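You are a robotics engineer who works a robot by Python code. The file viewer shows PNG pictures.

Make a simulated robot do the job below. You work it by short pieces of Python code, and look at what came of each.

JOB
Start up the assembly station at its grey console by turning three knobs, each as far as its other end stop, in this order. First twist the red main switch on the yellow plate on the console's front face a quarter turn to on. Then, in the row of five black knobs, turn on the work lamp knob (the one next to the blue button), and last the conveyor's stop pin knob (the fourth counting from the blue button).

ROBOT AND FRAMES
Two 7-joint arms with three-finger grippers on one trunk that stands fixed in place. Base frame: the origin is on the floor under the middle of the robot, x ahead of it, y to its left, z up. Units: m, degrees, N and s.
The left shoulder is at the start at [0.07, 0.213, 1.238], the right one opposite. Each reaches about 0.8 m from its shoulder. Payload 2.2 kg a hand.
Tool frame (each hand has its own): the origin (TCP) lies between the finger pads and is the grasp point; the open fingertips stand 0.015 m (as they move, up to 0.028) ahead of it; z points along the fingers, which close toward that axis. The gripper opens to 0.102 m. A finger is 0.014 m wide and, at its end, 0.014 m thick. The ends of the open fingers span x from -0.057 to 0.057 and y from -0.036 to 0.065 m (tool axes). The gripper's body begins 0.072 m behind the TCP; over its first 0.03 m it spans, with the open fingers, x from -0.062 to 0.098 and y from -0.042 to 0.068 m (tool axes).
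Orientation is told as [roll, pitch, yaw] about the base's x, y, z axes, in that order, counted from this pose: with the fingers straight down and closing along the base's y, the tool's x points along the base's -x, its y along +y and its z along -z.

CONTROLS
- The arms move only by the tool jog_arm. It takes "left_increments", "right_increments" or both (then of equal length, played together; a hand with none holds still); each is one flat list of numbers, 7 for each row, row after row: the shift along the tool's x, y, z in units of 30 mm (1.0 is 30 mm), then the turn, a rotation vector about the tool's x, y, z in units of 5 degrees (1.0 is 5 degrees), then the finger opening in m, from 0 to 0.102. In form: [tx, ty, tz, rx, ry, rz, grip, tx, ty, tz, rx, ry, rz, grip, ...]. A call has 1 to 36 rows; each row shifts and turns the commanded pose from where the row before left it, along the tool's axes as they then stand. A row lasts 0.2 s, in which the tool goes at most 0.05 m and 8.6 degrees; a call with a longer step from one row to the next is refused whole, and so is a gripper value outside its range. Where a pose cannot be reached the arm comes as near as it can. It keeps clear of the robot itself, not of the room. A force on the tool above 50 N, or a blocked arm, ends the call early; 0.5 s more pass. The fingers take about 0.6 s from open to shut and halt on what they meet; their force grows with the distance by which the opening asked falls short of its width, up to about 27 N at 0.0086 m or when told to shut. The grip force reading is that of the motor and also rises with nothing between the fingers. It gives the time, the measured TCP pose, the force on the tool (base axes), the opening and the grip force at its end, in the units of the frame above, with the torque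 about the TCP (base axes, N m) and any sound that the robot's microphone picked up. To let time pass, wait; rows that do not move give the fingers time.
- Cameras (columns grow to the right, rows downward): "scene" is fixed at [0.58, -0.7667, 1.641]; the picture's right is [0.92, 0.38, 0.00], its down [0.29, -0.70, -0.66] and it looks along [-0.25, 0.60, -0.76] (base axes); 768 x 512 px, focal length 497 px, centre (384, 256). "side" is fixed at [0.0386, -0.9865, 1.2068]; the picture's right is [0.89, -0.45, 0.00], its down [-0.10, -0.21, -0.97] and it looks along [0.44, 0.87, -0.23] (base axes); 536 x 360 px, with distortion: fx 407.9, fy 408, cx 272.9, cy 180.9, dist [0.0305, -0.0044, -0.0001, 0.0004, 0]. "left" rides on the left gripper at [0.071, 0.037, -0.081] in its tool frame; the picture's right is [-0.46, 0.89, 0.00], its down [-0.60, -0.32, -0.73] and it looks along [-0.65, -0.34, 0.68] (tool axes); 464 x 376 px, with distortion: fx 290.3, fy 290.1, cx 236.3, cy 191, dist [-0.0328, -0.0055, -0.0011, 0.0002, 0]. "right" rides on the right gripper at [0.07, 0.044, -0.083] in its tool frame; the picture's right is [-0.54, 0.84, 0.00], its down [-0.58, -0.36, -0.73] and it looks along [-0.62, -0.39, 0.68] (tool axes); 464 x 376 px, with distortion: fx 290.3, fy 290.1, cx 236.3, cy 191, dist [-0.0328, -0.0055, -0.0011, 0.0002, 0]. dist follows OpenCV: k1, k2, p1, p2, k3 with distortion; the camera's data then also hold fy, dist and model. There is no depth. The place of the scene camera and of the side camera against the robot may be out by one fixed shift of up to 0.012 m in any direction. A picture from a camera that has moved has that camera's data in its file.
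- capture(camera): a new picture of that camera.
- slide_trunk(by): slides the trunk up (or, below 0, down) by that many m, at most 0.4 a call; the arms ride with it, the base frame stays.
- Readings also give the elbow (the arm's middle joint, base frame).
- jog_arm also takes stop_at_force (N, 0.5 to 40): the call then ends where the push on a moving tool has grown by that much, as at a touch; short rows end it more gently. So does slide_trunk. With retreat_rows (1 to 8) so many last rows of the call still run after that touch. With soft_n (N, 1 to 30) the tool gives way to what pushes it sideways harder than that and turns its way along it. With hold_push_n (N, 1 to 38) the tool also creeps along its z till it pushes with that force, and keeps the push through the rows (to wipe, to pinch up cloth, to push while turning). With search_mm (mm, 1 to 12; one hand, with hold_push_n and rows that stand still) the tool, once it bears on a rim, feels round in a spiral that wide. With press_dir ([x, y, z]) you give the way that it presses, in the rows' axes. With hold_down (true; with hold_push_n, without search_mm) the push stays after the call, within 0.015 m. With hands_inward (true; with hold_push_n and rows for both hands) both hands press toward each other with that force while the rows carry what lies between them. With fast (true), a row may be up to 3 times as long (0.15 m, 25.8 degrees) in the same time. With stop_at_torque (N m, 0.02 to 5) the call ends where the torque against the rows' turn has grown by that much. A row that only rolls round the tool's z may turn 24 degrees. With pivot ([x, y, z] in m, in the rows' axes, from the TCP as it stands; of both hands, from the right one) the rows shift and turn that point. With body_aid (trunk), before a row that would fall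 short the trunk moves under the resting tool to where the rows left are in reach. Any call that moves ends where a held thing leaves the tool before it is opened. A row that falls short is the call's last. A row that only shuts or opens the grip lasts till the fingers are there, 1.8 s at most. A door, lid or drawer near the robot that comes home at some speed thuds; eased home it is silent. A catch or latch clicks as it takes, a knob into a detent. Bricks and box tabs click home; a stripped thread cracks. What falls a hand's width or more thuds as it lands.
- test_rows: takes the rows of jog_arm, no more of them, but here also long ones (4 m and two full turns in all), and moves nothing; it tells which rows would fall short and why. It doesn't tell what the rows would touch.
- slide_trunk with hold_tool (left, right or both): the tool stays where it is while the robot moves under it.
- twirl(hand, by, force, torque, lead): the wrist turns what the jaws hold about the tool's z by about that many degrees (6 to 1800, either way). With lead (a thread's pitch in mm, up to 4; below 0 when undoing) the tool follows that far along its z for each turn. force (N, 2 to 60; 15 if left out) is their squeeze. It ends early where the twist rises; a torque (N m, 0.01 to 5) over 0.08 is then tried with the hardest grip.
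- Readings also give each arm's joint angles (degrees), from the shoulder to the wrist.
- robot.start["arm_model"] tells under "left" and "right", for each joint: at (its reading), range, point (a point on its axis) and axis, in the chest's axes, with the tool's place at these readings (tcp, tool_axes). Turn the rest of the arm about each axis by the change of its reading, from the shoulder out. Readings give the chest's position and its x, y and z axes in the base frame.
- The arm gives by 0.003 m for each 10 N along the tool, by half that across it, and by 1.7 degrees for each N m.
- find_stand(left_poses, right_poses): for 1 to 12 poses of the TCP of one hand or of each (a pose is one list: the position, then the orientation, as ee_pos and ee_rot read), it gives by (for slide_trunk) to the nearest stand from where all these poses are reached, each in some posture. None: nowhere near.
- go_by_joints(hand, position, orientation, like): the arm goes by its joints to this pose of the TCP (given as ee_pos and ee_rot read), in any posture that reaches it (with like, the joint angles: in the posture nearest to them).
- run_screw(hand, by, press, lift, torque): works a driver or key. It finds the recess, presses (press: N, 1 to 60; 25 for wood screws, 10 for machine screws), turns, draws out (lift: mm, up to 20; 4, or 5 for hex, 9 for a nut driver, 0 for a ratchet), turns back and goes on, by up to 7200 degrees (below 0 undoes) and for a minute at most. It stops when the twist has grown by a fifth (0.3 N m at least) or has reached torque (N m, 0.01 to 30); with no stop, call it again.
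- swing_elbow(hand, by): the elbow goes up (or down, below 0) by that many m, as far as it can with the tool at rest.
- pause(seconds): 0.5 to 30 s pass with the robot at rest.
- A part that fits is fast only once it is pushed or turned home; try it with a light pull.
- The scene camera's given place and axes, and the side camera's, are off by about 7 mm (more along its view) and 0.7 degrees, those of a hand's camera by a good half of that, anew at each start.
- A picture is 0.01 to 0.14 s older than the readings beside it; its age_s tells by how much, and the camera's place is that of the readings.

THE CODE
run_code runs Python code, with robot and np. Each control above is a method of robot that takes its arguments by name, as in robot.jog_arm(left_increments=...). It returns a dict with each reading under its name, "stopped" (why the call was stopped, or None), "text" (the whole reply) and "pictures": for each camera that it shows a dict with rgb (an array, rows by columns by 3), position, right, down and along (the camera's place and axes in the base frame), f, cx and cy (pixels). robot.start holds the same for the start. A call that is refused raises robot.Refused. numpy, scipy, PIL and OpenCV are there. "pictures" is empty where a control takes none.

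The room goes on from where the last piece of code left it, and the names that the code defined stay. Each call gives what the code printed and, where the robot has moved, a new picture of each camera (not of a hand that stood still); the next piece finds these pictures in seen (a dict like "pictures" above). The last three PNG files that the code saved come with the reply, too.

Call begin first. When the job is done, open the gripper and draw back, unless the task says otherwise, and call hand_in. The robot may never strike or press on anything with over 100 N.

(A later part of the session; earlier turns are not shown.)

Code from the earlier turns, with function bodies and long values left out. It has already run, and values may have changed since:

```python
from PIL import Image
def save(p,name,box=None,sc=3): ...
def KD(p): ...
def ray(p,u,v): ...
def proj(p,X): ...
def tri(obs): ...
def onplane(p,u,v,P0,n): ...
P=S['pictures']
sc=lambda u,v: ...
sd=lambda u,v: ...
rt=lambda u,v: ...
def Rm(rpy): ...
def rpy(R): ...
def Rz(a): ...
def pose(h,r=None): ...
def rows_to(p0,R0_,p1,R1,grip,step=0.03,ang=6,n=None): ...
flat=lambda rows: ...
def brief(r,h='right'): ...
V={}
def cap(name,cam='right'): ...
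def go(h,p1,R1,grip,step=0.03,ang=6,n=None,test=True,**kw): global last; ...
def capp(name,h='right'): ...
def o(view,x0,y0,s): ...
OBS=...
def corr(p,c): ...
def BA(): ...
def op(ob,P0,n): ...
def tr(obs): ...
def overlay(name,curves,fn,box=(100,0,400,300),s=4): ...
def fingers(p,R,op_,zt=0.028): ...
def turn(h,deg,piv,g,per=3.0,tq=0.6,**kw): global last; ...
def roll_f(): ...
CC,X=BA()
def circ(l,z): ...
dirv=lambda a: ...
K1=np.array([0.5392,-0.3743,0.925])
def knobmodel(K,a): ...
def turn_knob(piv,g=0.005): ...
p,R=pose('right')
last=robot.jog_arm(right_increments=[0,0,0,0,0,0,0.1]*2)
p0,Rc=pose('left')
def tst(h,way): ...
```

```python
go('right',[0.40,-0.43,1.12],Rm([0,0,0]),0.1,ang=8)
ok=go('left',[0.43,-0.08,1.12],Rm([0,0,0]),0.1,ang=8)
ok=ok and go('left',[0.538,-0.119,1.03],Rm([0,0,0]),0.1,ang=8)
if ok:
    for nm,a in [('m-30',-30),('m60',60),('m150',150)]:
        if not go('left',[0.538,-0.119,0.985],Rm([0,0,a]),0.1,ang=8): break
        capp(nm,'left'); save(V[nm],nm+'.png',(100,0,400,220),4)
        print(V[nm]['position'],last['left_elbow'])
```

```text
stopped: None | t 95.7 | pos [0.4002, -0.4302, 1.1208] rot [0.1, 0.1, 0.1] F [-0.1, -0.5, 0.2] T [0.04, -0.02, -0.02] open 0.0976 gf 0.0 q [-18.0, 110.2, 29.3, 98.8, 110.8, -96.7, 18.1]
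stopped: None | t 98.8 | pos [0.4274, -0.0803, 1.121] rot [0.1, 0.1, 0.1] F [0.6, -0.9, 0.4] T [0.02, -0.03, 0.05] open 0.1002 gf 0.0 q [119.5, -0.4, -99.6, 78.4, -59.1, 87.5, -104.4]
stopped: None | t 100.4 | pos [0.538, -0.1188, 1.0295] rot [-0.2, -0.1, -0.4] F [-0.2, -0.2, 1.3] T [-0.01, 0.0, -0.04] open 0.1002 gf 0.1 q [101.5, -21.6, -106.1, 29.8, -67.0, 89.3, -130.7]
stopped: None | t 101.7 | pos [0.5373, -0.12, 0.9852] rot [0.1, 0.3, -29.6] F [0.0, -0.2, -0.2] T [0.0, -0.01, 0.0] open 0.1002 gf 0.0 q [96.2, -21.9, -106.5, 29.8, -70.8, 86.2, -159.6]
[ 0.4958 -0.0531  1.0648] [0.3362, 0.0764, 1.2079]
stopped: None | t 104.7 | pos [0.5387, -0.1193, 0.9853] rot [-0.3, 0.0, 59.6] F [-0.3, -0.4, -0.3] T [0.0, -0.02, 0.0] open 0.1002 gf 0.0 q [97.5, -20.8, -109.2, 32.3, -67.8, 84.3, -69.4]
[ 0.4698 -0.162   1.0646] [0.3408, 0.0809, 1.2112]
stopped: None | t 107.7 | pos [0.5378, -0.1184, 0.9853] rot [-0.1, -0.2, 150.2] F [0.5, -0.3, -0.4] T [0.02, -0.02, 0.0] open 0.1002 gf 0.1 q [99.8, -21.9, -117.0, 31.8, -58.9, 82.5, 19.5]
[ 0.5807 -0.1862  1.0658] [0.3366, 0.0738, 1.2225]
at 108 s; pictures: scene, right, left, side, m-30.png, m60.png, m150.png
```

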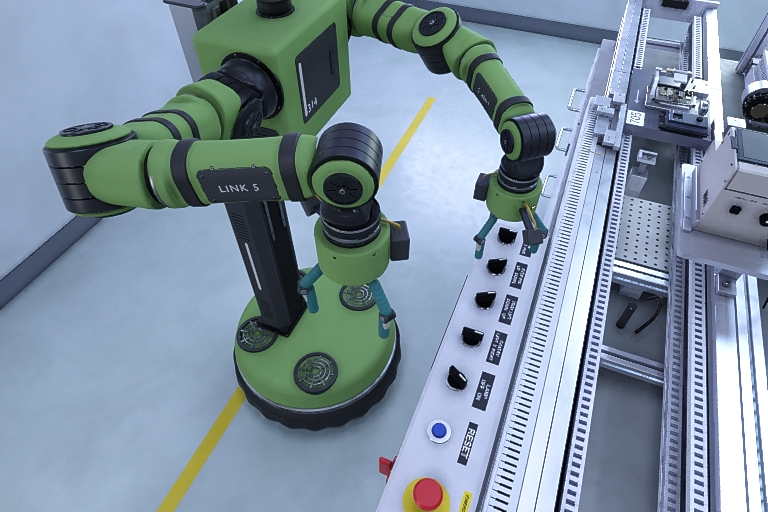

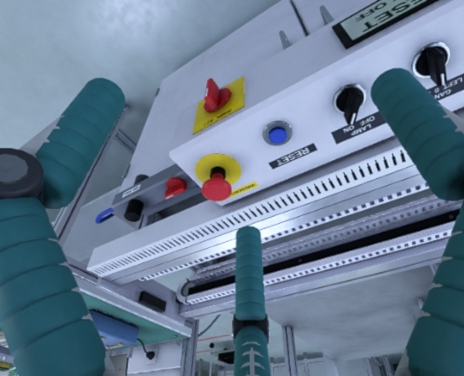

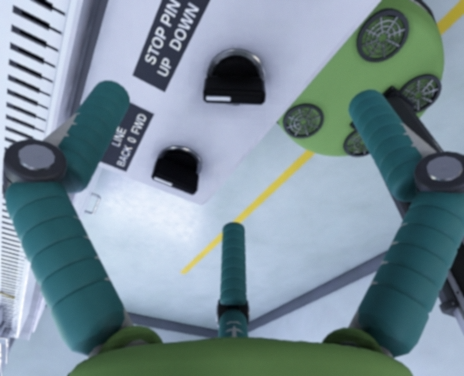

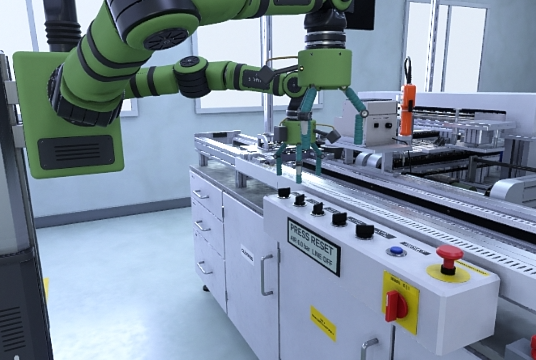

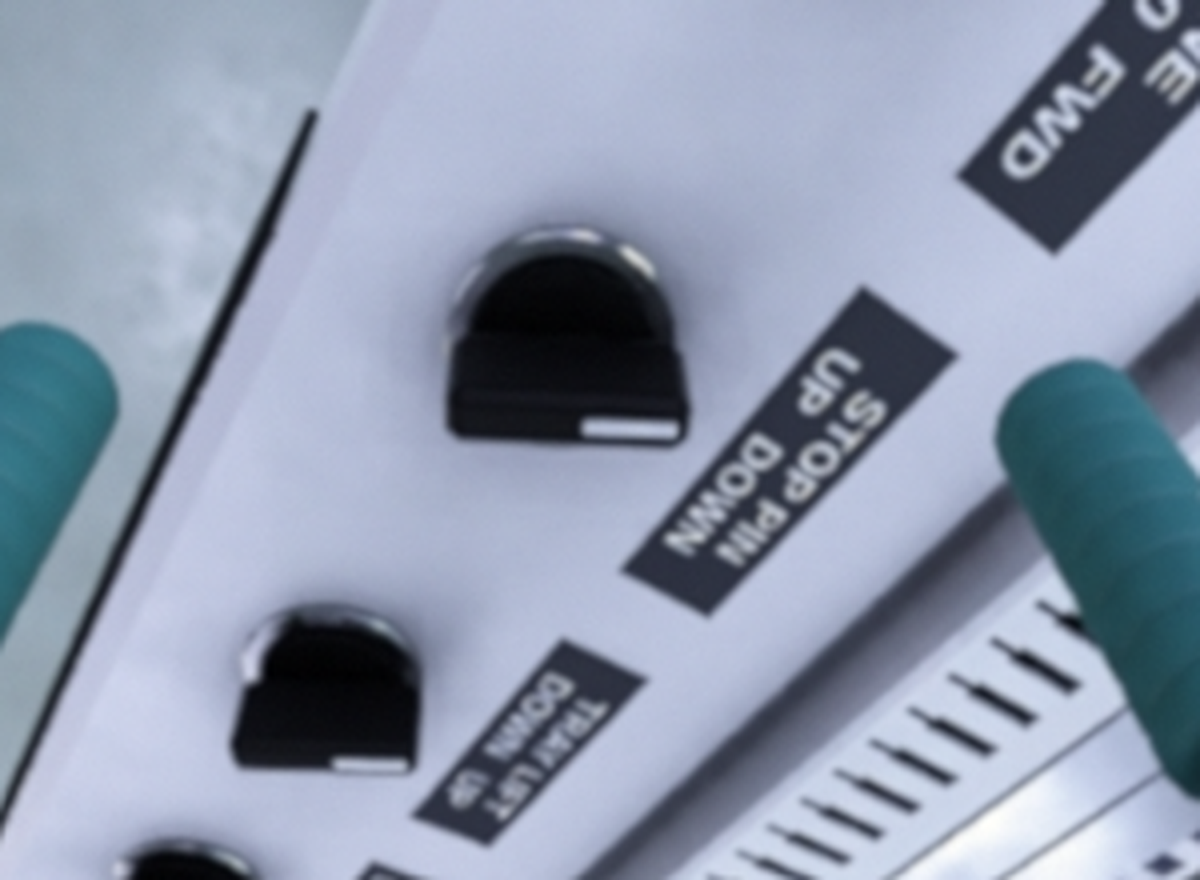

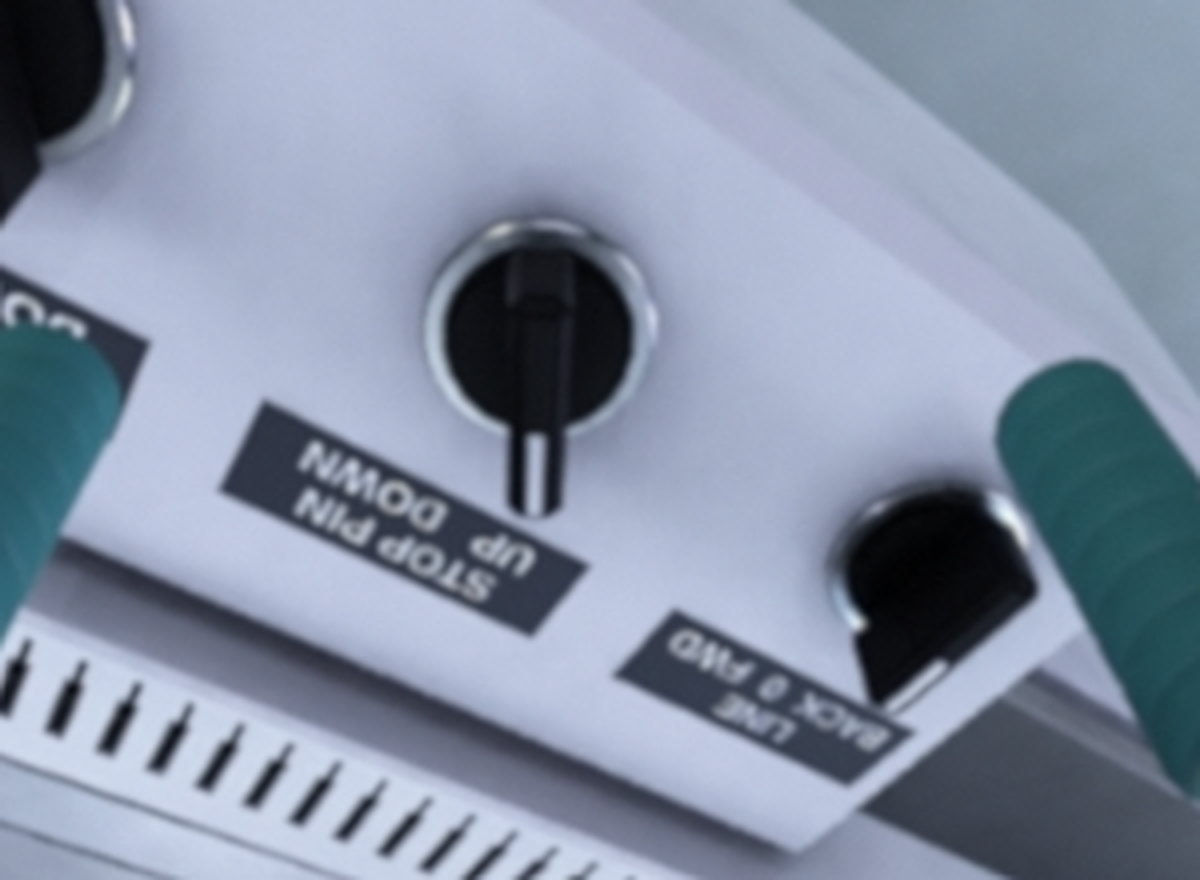

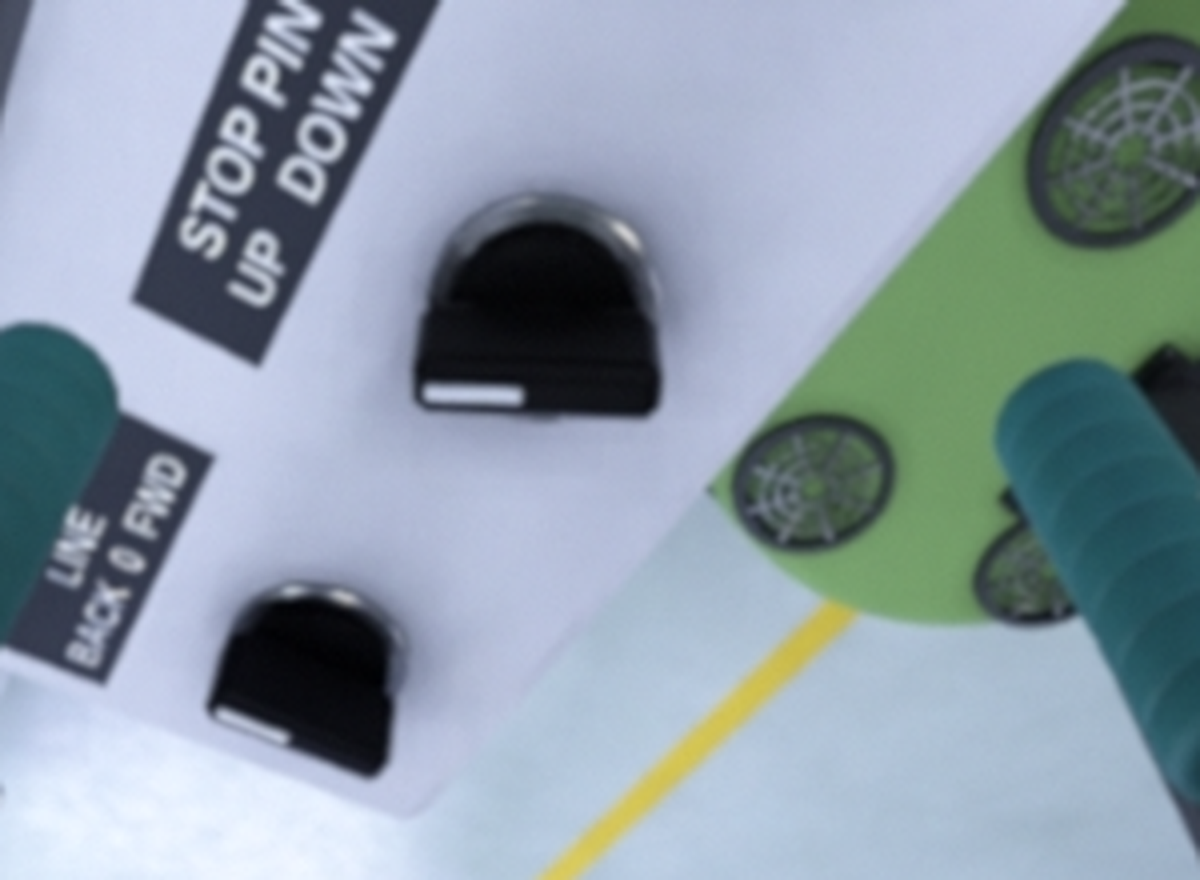

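```python
CCR=CC.copy();OBSR=OBS
V['l0']=P['left']
G=o('m-30',100,0,4);H=o('m60',100,0,4);I=o('m150',100,0,4);L1=o('l1',80,30,4);L0=o('l0',80,0,4)
OBS={'A':[G(863,285),H(591,566),I(259,368),L1(782,378),L0(736,208)],
'B':[G(960,355),H(534,637),I(130,299),L1(808,432),L0(755,252)],
'C':[G(708,618),H(218,490),L1(607,515),L0(613,325)],
'D':[G(620,571),H(264,399),L1(574,466),L0(591,282)],
'lineD':[G(956,176),H(673,608),I(217,457),L1(849,349),L0(781,181)],
'lineC':[G(1055,256),H(613,676),L1(874,408),L0(800,231)],
'lineA':[H(915,732),I(105,688),L0(945,99)],
'wi':[G(581,428),H(537,433),I(524,396)],
'wo':[G(679,431),H(535,514),I(423,393)]}
CC,X=BA()
d=X['wo']-X['wi'];print('angle',np.degrees(np.arctan2(d[1],d[0])))
rim={'G':[G(445,335),G(462,278),G(505,238),G(562,223),G(620,237),G(660,275),G(676,325)],
'H':[H(423,330),H(440,268),H(485,228),H(542,215),H(600,232),H(645,275),H(657,330),H(635,392),H(585,430),H(485,428),H(440,388)],
'I':[I(427,290),I(447,240),I(490,203),I(545,191),I(605,207),I(645,245),I(662,300)]}
for z in (0.900,0.903,0.906):
    for k,l in rim.items(): print(z,k,*circ(l,z))
print('axis from mark',X['wi']-0.0027*dirv(30))
```

```text
rms before/after 1.3869499819356363 0.6589656908749731 cam [-0.0004 -0.0055 -0.0075] [-0.5976 -0.0517  0.1472]
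A [ 0.5747 -0.0875  0.8902] raw [ 0.5723 -0.0889  0.9013]
B [ 0.5962 -0.0875  0.8897] raw [ 0.592  -0.0889  0.9008]
C [ 0.5975 -0.1544  0.8876] raw [ 0.5939 -0.1516  0.8987]
D [ 0.5761 -0.1542  0.8875] raw [ 0.5738 -0.1512  0.8989]
lineD [ 0.5745 -0.068   0.8904] raw [ 0.5721 -0.0705  0.9009]
lineC [ 0.5972 -0.0681  0.8885] raw [ 0.5946 -0.0706  0.8976]
lineA [ 0.5745 -0.003   0.8909] raw [ 0.573  -0.0069  0.8983]
wi [ 0.5424 -0.1192  0.9157] raw [ 0.5419 -0.1191  0.927 ]
wo [ 0.5548 -0.1119  0.9157] raw [ 0.5532 -0.1124  0.9269]
angle 30.479027057121122
0.9 G [ 0.5378 -0.1158] 0.0174
0.9 H [ 0.5356 -0.1237] 0.0178
0.9 I [ 0.5423 -0.1241] 0.0176
0.903 G [ 0.5369 -0.1146] 0.0171
0.903 H [ 0.5343 -0.1245] 0.0175
0.903 I [ 0.5431 -0.1254] 0.0173
0.906 G [ 0.5361 -0.1133] 0.0168
0.906 H [ 0.5329 -0.1253] 0.0172
0.906 I [ 0.5438 -0.1266] 0.017
axis from mark [ 0.5401 -0.1205  0.9157]
at 108 s; pictures: none, as the robot has not moved
```

```python
K4=np.array([0.5400,-0.1205,0.925])
T4=K4-0.004*dirv(120)
last=robot.jog_arm(left_increments=[0,0,0,0,0,0,0.034]*2);brief(last,'left')
go('left',[T4[0],T4[1],0.961],Rm([0,0,150]),0.034,step=0.005,stop_at_force=3)
save(capp('n1','left'),'a.png',(100,0,400,300),4)
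save(cap('s1','side'),'b.png',(250,140,380,240),8)
print(tst('left',[([T4[0],T4[1],0.936],150),([T4[0]-0.004,T4[1],0.936],85)]))
```

```text
stopped: None | t 108.9 | pos [0.5377, -0.1186, 0.9853] rot [-0.1, -0.2, 150.2] F [-0.9, -0.9, 0.5] T [0.03, 0.02, 0.02] open 0.0316 gf 0.1 q [99.8, -22.0, -117.0, 31.9, -58.9, 82.5, 19.6]
stopped: None | t 110.8 | pos [0.5419, -0.1224, 0.962] rot [0.2, 0.1, 149.9] F [1.1, 0.5, 0.4] T [0.03, -0.01, -0.04] open 0.0316 gf 0.0 q [90.6, -23.7, -98.2, 24.7, -81.9, 86.8, 18.1]
(6, 'every row is in reach')
at 111 s; pictures: scene, left, side, a.png, b.png
```

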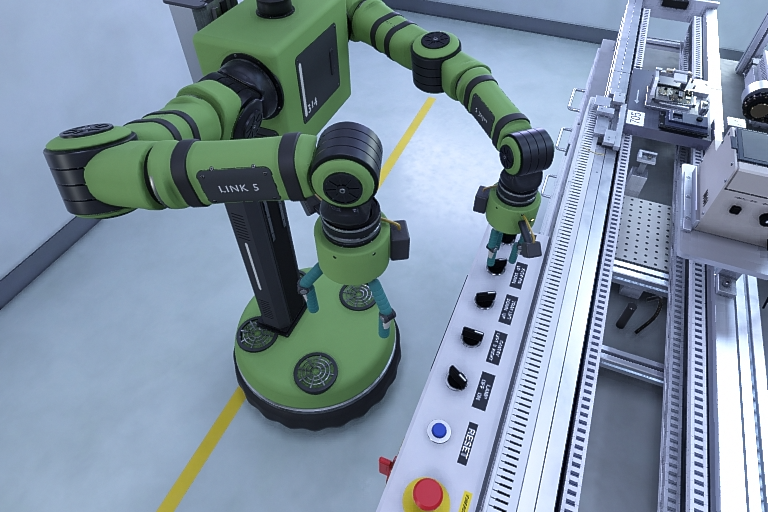

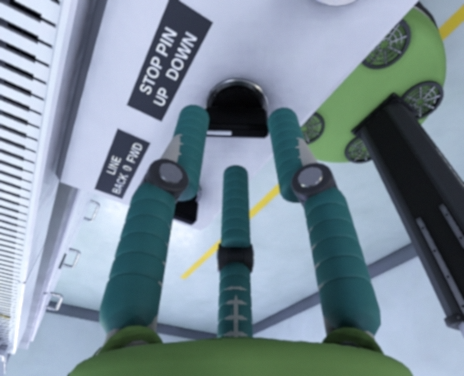

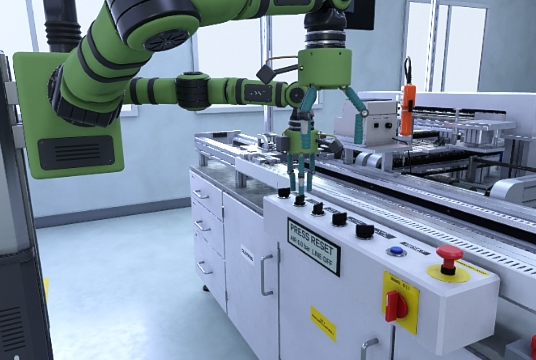

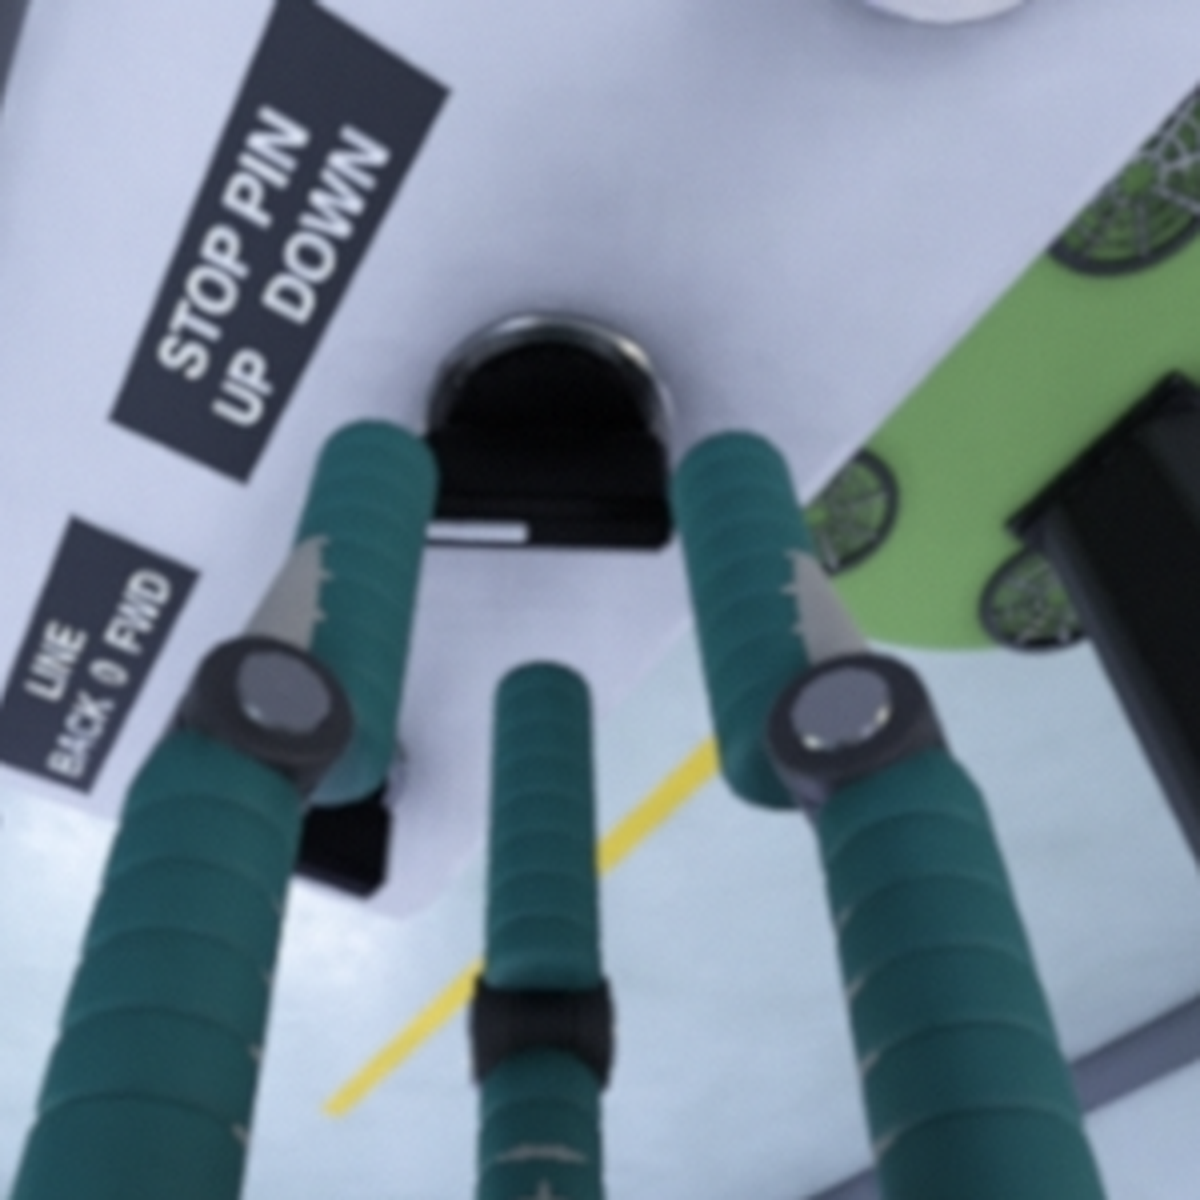

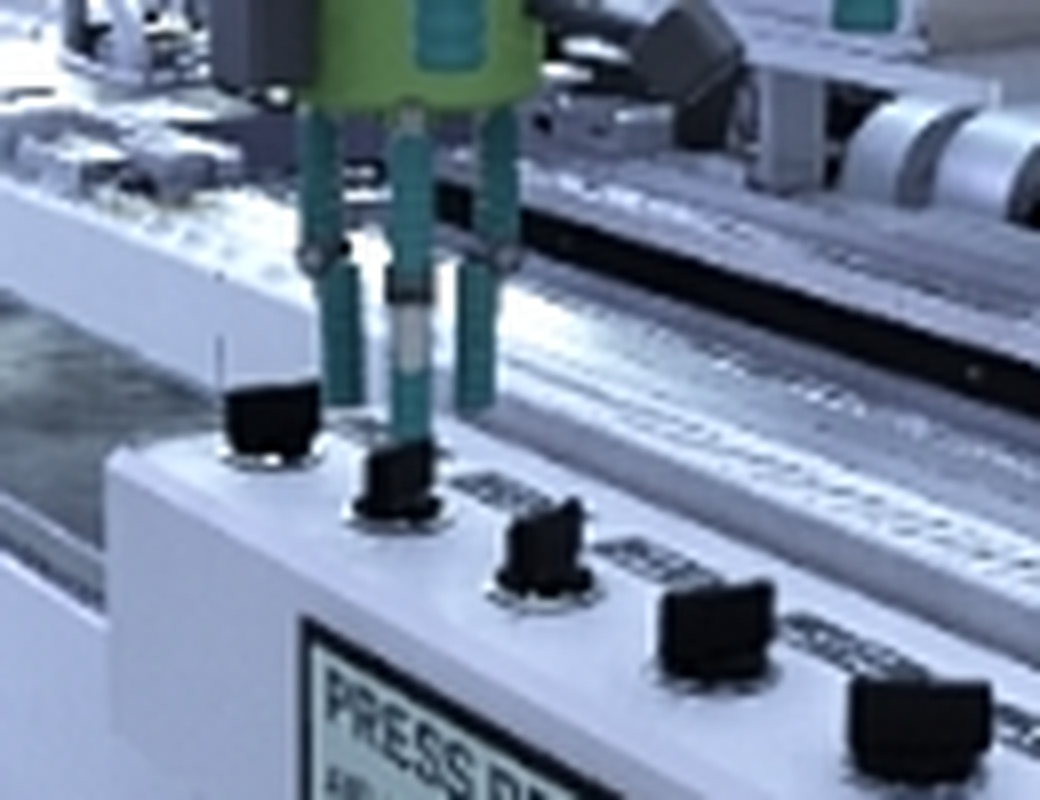

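```python
r=go('left',[T4[0],T4[1]+0.0005,0.938],Rm([0,0,150]),0.034,step=0.003,stop_at_force=3)
if r and not last['stopped']:
    for g in (0.021,0.014,0.008):
        last=robot.jog_arm(left_increments=[0,0,0,0,0,0,g]*3);brief(last,'left')
        if np.linalg.norm(last['left_ft_force'])>8: break
save(capp('n2','left'),'a.png',(100,0,400,300),4)
save(cap('s1','side'),'b.png',(250,140,380,240),8)
```

```text
stopped: None | t 113.3 | pos [0.5421, -0.1241, 0.9374] rot [0.2, 0.1, 150.0] F [0.1, -0.2, 0.5] T [0.01, 0.01, 0.01] open 0.0316 gf 0.1 q [87.1, -23.9, -94.0, 23.9, -88.3, 86.2, 17.9]
stopped: None | t 114.4 | pos [0.5422, -0.1241, 0.9374] rot [0.2, 0.1, 150.0] F [-0.5, 0.3, 0.2] T [-0.03, 0.02, -0.01] open 0.0183 gf 0.1 q [87.1, -23.9, -94.0, 24.0, -88.3, 86.2, 17.9]
stopped: None | t 115.5 | pos [0.5422, -0.1242, 0.9374] rot [0.3, 0.1, 150.0] F [-0.2, -0.7, -0.8] T [-0.01, 0.04, -0.02] open 0.0141 gf 8.0 q [87.1, -23.9, -94.0, 24.0, -88.3, 86.1, 17.9]
stopped: None | t 116.6 | pos [0.5421, -0.1243, 0.9374] rot [0.1, 0.2, 150.0] F [1.1, 0.4, -0.7] T [0.02, -0.02, 0.01] open 0.0141 gf 24.6 q [87.2, -23.7, -94.1, 24.6, -88.4, 86.1, 18.3]
at 117 s; pictures: scene, left, side, a.png, b.png
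```

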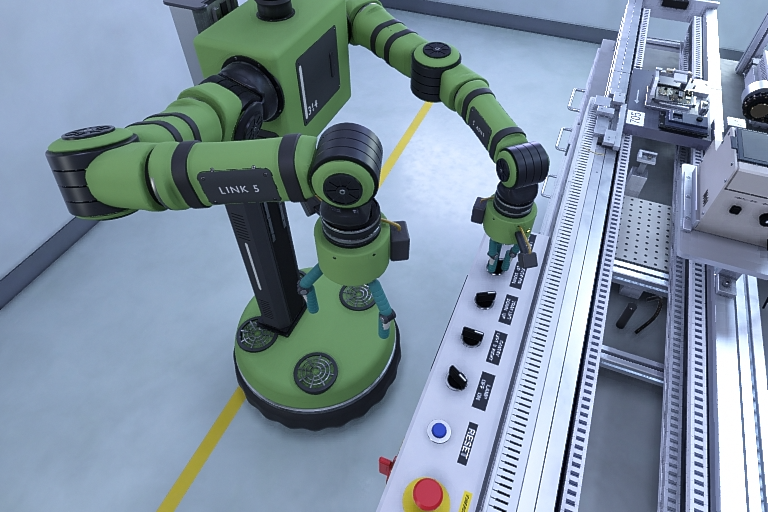

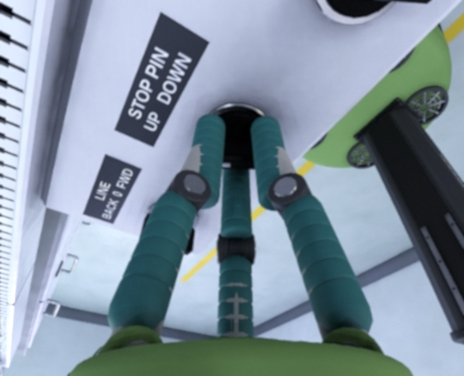

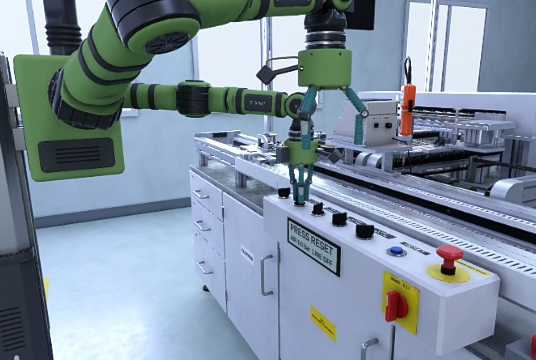

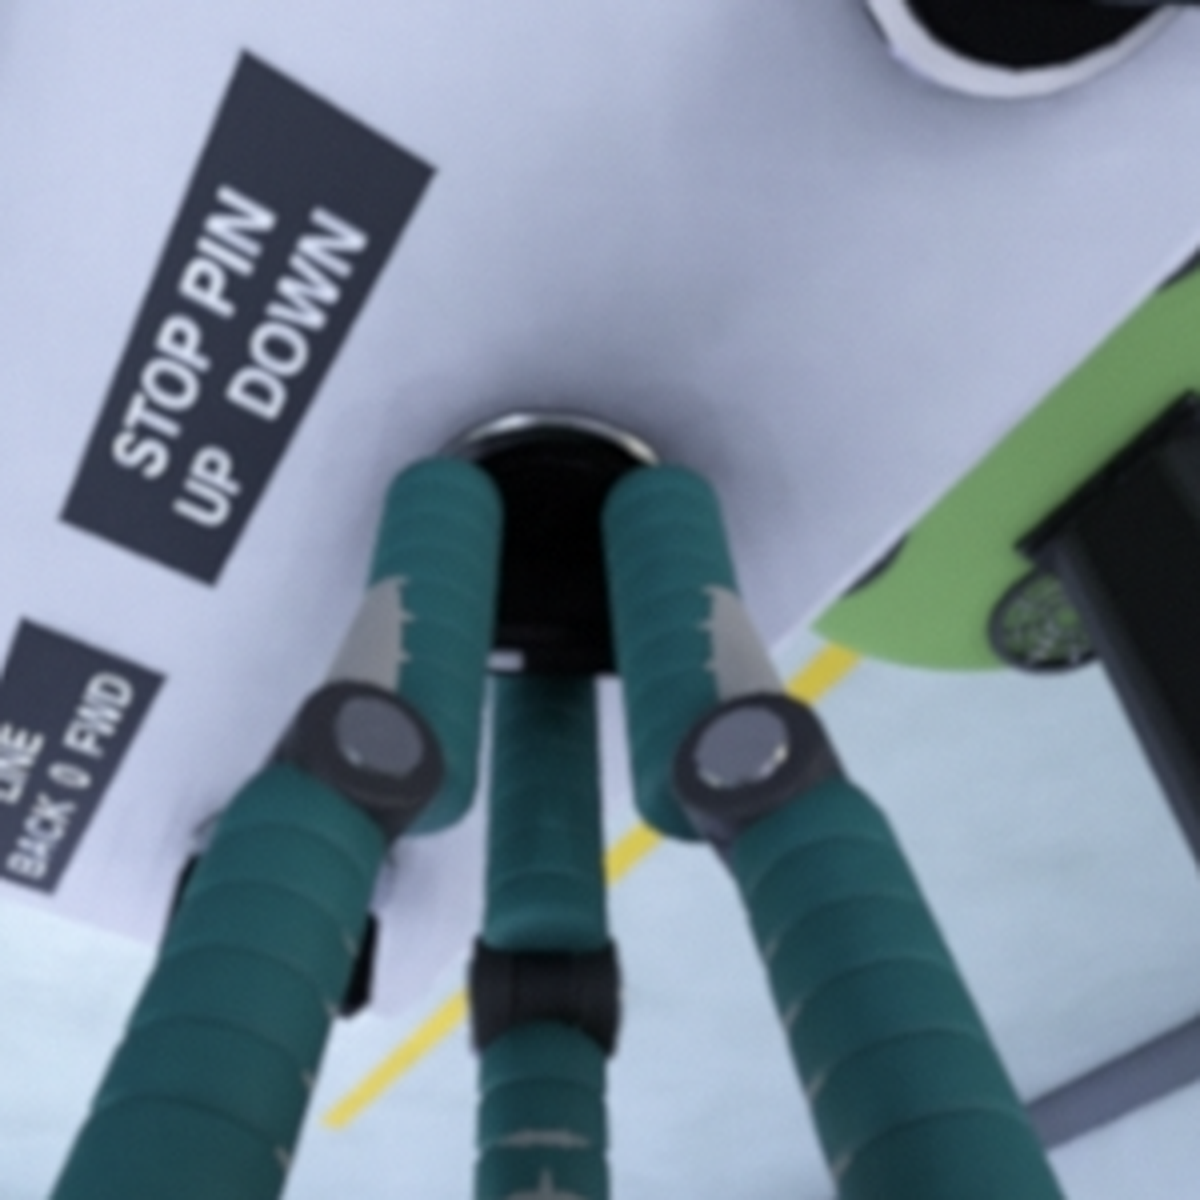

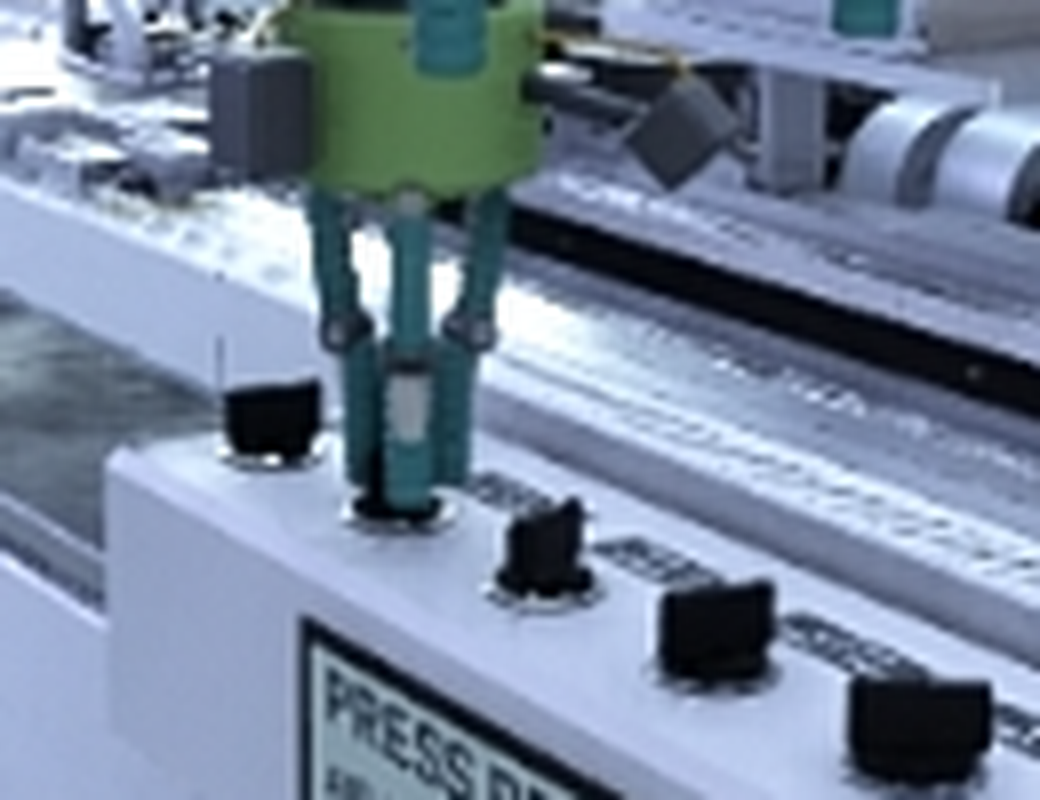

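```python
piv=np.array([-0.0036,-0.0021,0])
def turn_knob(h,piv,g=0.005):
    for d in (10,20,20):
        turn(h,d,piv,g,per=2.5,tq=0.25)
        if last['stopped'] or np.linalg.norm(last[h+'_ft_force'])>12: return
    for i in range(6):
        turn(h,3,piv,g,per=1.0,tq=0.2)
        if last['stopped'] or last[h+'_ft_torque'][2]>0.2 or np.linalg.norm(last[h+'_ft_force'])>12: return
turn_knob('left',piv)
save(capp('n3','left'),'a.png',(100,0,400,300),4)
```

```text
stopped: None | t 117.8 | pos [0.5412, -0.1237, 0.9366] rot [0.1, 0.4, 140.2] F [3.5, 0.5, 0.5] T [-0.03, -0.01, 0.05] open 0.014 gf 25.1 q [87.2, -23.4, -94.0, 25.4, -88.4, 86.1, 9.0]
    ["left joints allow a turn about the tool's z of: [0.0, 0.0]"]
stopped: None | t 120.2 | pos [0.5401, -0.1236, 0.9363] rot [-0.1, 0.2, 119.9] F [-1.2, 1.8, 0.3] T [0.02, -0.04, 0.03] open 0.014 gf 24.7 q [87.1, -23.7, -94.0, 24.8, -88.4, 86.2, -11.5]
    ["left joints allow a turn about the tool's z of: [160.0, -180.0]"]
stopped: None | t 122.2 | pos [0.5385, -0.1237, 0.9374] rot [0.1, 0.0, 99.9] F [-0.9, 3.7, 0.6] T [0.0, -0.05, 0.02] open 0.014 gf 24.3 q [87.1, -23.9, -94.1, 24.7, -88.5, 86.5, -31.4]
    ["left joints allow a turn about the tool's z of: [140.0, -200.0]"]
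stopped: None | t 123.2 | pos [0.5383, -0.1237, 0.9374] rot [0.0, -0.1, 97.2] F [-0.4, 3.2, 0.5] T [-0.04, -0.05, -0.01] open 0.014 gf 24.3 q [87.1, -23.9, -94.1, 24.8, -88.5, 86.6, -34.1]
    ["left joints allow a turn about the tool's z of: [130.0, -200.0]"]
stopped: None | t 124.2 | pos [0.5382, -0.1236, 0.9374] rot [0.0, -0.1, 94.3] F [-2.1, 5.5, -0.3] T [0.01, -0.05, 0.0] open 0.014 gf 24.4 q [87.1, -24.2, -94.1, 24.1, -88.5, 86.6, -37.4]
    ["left joints allow a turn about the tool's z of: [130.0, -200.0]"]
stopped: None | t 125.2 | pos [0.538, -0.1235, 0.9374] rot [0.1, -0.2, 91.3] F [-4.0, 6.5, 0.3] T [0.03, -0.05, -0.01] open 0.014 gf 24.5 q [87.1, -24.3, -94.1, 23.9, -88.5, 86.7, -40.5]
    ["left joints allow a turn about the tool's z of: [130.0, -210.0]", 'heard: click']
stopped: stopped in row 3 (left hand): the torque grew by the amount asked; the commanded pose is now the measured one | t 126.4 | pos [0.5366, -0.1234, 0.9371] rot [0.1, -0.1, 89.9] F [0.7, 1.8, 0.5] T [0.02, 0.02, 0.06] open 0.014 gf 24.3 q [87.2, -22.9, -94.1, 26.8, -88.5, 86.5, -40.5]
    ["left joints allow a turn about the tool's z of: [130.0, -210.0]", 'stopped in row 3 (left hand): the torque grew by the amount asked; the commanded pose is now the measured one']
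at 126 s; pictures: scene, left, side, a.png
```

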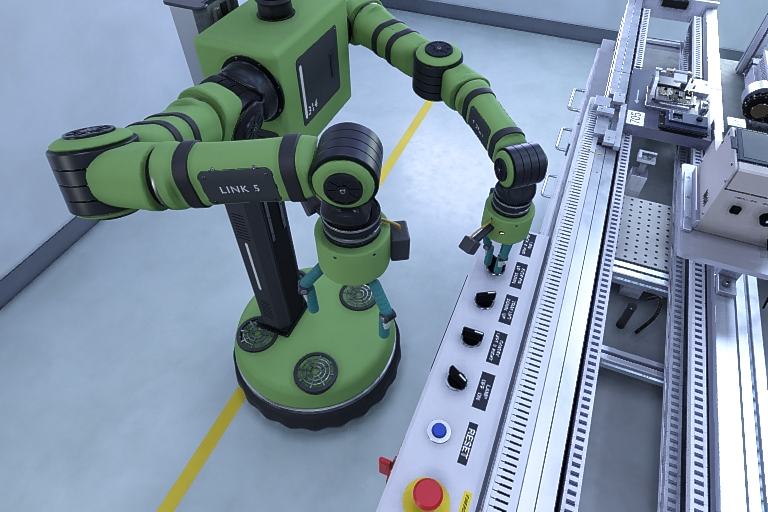

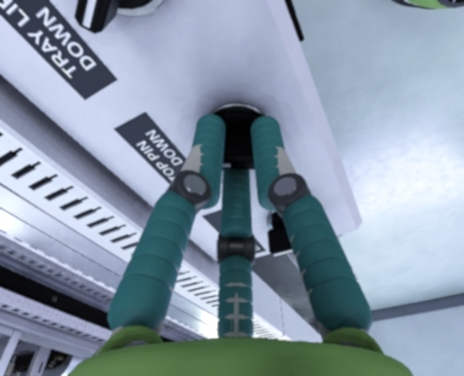

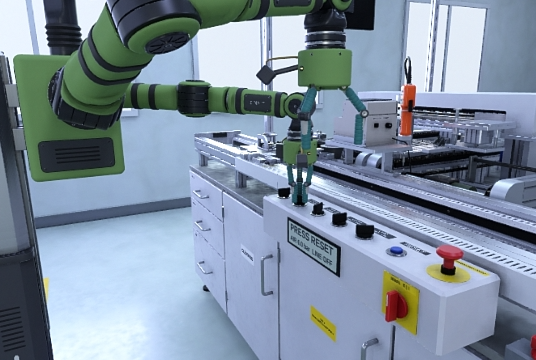

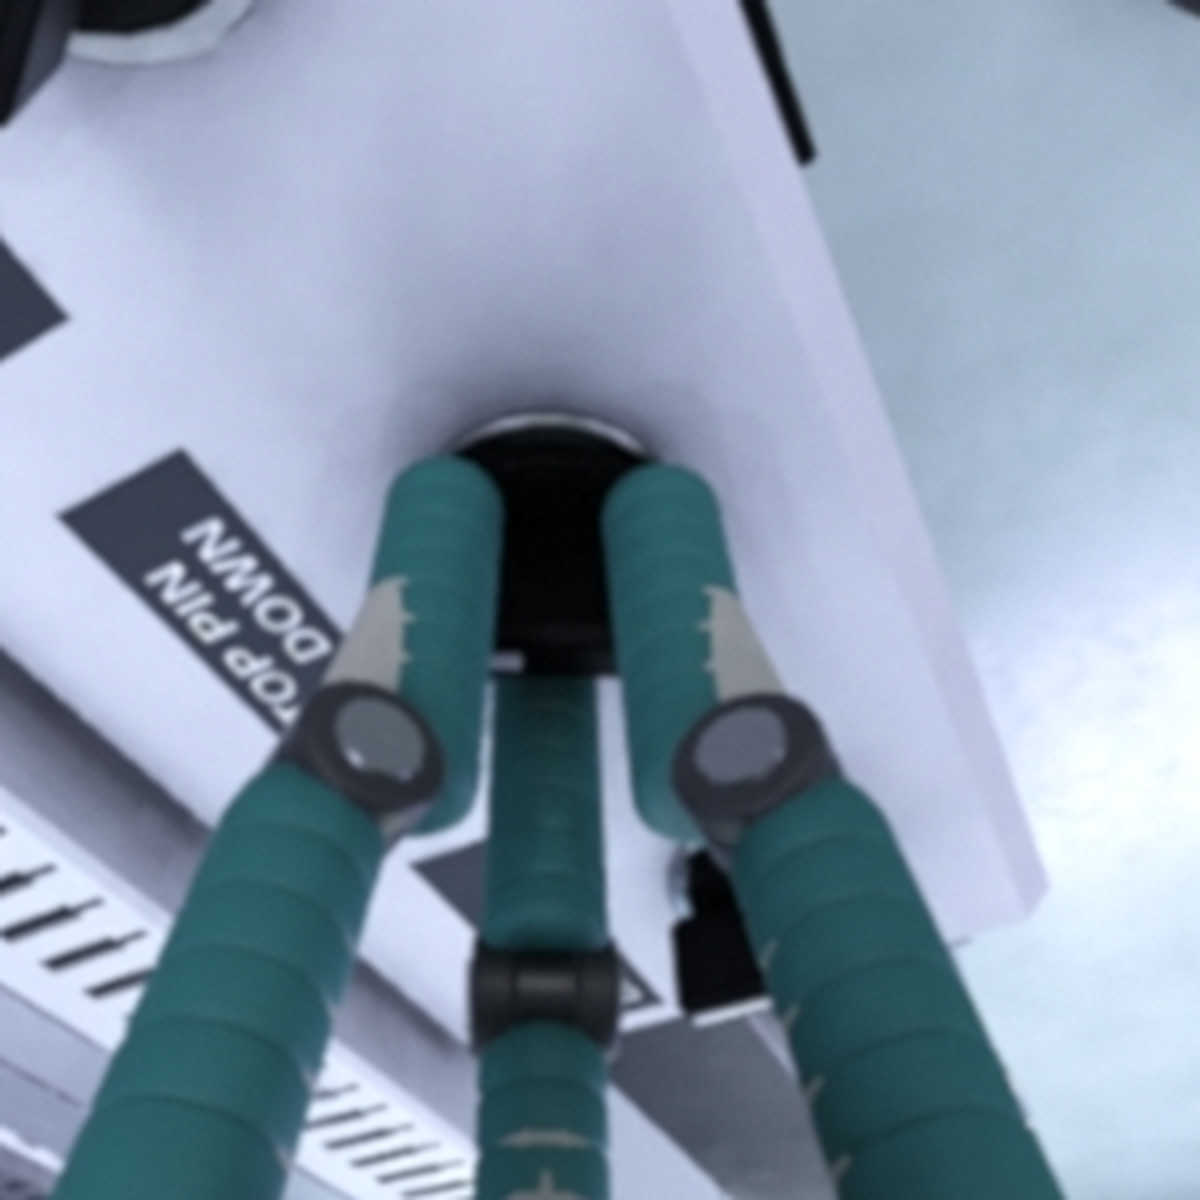

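```python
last=robot.jog_arm(left_increments=[0,0,0,0,0,0,0.038]*3);brief(last,'left')
p,R=pose('left')
r=go('left',[p[0],p[1],0.99],R,0.038,step=0.006,stop_at_force=4)
if r and not last['stopped']:
    last=robot.jog_arm(left_increments=[0,0,0,0,0,0,0.1]*2);brief(last,'left')
save(capp('n4','left'),'a.png',(100,0,400,220),4)
```

```text
stopped: None | t 127.3 | pos [0.5365, -0.1235, 0.9371] rot [0.1, -0.1, 89.9] F [-0.2, 0.9, -1.3] T [-0.01, 0.01, 0.01] open 0.0359 gf 0.1 q [87.2, -22.8, -94.0, 26.9, -88.5, 86.5, -40.5]
stopped: None | t 130.0 | pos [0.5376, -0.1235, 0.9897] rot [0.1, -0.1, 89.9] F [0.3, -0.5, 0.3] T [-0.01, 0.01, 0.0] open 0.0359 gf 0.1 q [93.0, -22.6, -91.5, 27.3, -86.4, 91.3, -40.3]
stopped: None | t 131.0 | pos [0.5376, -0.1236, 0.99] rot [0.1, -0.1, 89.9] F [-0.6, -0.7, -0.1] T [0.0, 0.02, 0.0] open 0.0977 gf 0.1 q [93.0, -22.6, -91.5, 27.3, -86.4, 91.3, -40.3]
at 131 s; pictures: scene, left, side, a.png
```

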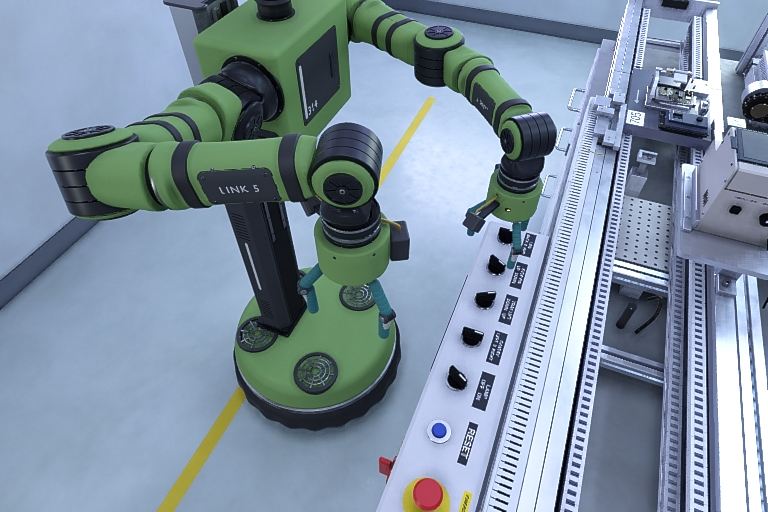

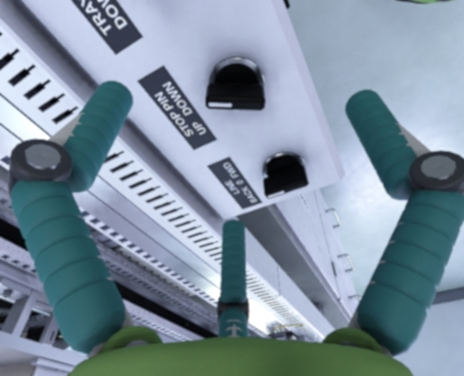

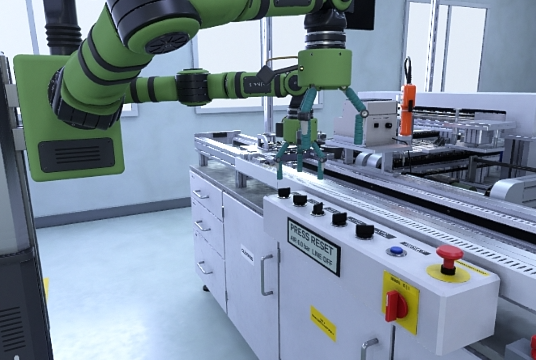

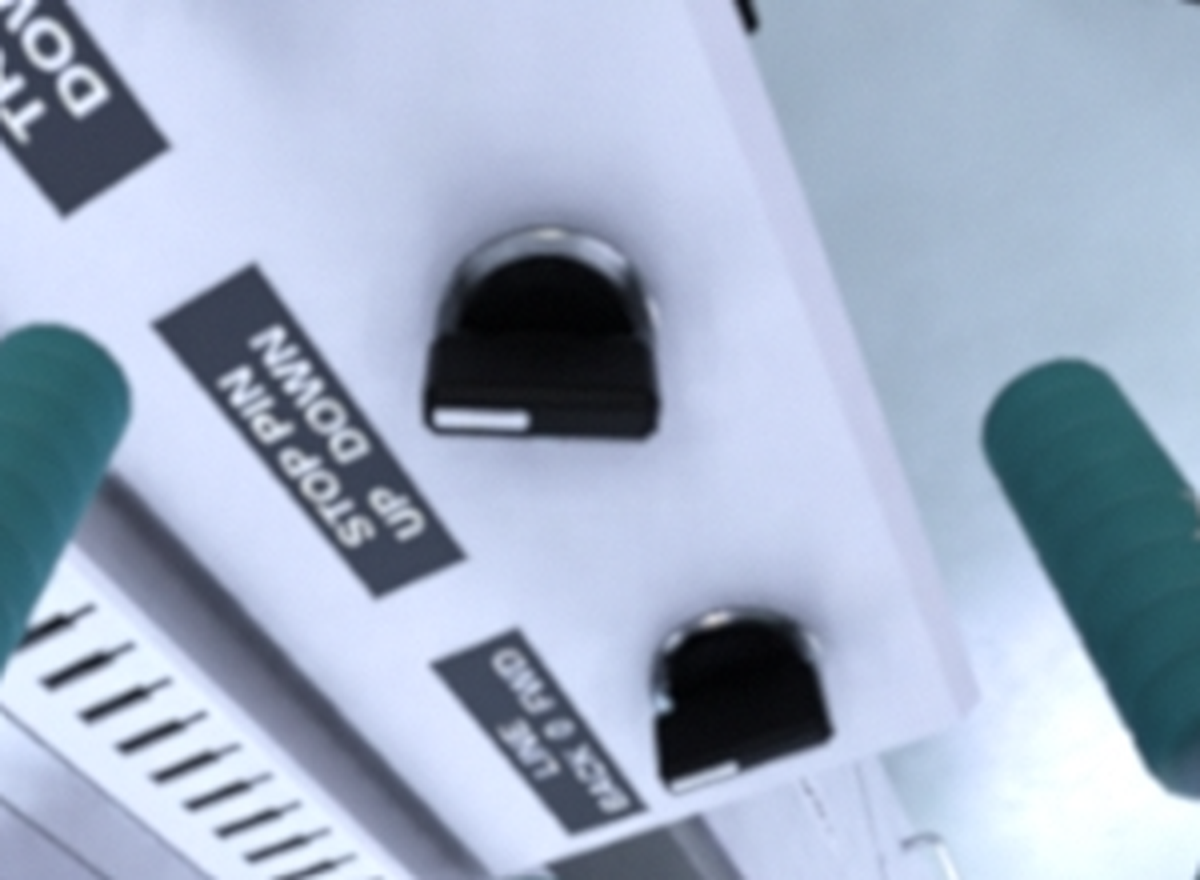

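```python
J=o('n4',100,0,4)
a=op(J(530,421),[0,0,X['wi'][2]],[0,0,1]);b=op(J(432,418),[0,0,X['wi'][2]],[0,0,1]);print('stop pin angle',np.degrees(np.arctan2(*(b-a)[[1,0]])))
go('left',[0.52,-0.10,1.05],Rm([0,0,70]),0.1)
go('left',[0.40,0.03,1.14],Rm([0,0,0]),0.1)
last=robot.pause(seconds=3);print(last['text'])
c=cap('c9','scene');s=cap('s9','side')
def pair(p,q,box,sc,fn,vert=False):
    ims=[np.asarray(Image.fromarray(x['rgb']).crop(box).resize(((box[2]-box[0])*sc,(box[3]-box[1])*sc),Image.LANCZOS)) for x in (p,q)]
    Image.fromarray(np.concatenate(ims,0 if vert else 1)).save(fn)
pair(P['scene'],c,(370,210,550,512),4,'a.png')
pair(P['side'],s,(250,170,510,350),3,'b.png',True)
```

```text
stop pin angle -30.042121023004885
stopped: None | t 132.5 | pos [0.521, -0.1001, 1.0503] rot [-0.2, -0.2, 70.2] F [-0.2, 0.1, 0.2] T [0.0, -0.01, 0.01] open 0.0977 gf 0.1 q [99.3, -11.6, -87.8, 47.6, -83.7, 96.2, -50.1]
stopped: None | t 135.5 | pos [0.3985, 0.031, 1.1397] rot [0.0, 0.0, -0.5] F [0.2, -0.1, 0.0] T [0.01, 0.04, 0.03] open 0.0977 gf 0.0 q [111.0, 21.4, -82.2, 100.8, -67.5, 100.9, -97.5]
time_s: 138.5
left_ee_pos: [0.3989, 0.0313, 1.1401]
left_ee_rot: [0.1, 0.1, -0.4]
left_ft_force: [0.1, -0.1, -0.3]
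left_mean force: [0.0, 0.16, 0.13]
left_ft_torque: [0.0, -0.02, 0.0]
left_opening: 0.0977
left_gripper_force: 0.0
left_joint angles: [111.0, 21.3, -82.2, 100.6, -67.5, 101.0, -97.5]
left_elbow: [0.3412, 0.295, 1.2874]
right_ee_pos: [0.3987, -0.4319, 1.1197]
right_ee_rot: [0.1, 0.1, 0.1]
right_ft_force: [0.3, 0.3, -1.1]
right_mean force: [0.06, 0.0, 0.02]
right_ft_torque: [0.03, 0.01, 0.02]
right_opening: 0.0976
right_gripper_force: 0.0
right_joint angles: [-18.2, 110.6, 30.4, 98.1, 111.2, -97.7, 18.0]
right_elbow: [0.1316, -0.4912, 1.2889]
trunk travel left (down, up): [-0.72, 0.22]
chest position: [-0.001, 0.0006, 1.1814]
chest axes: [[1.0, 0.0, 0.0], [0.0, 1.0, 0.0], [0.0, 0.0, 1.0]]
at 138 s; pictures: scene, left, side, a.png, b.png
```

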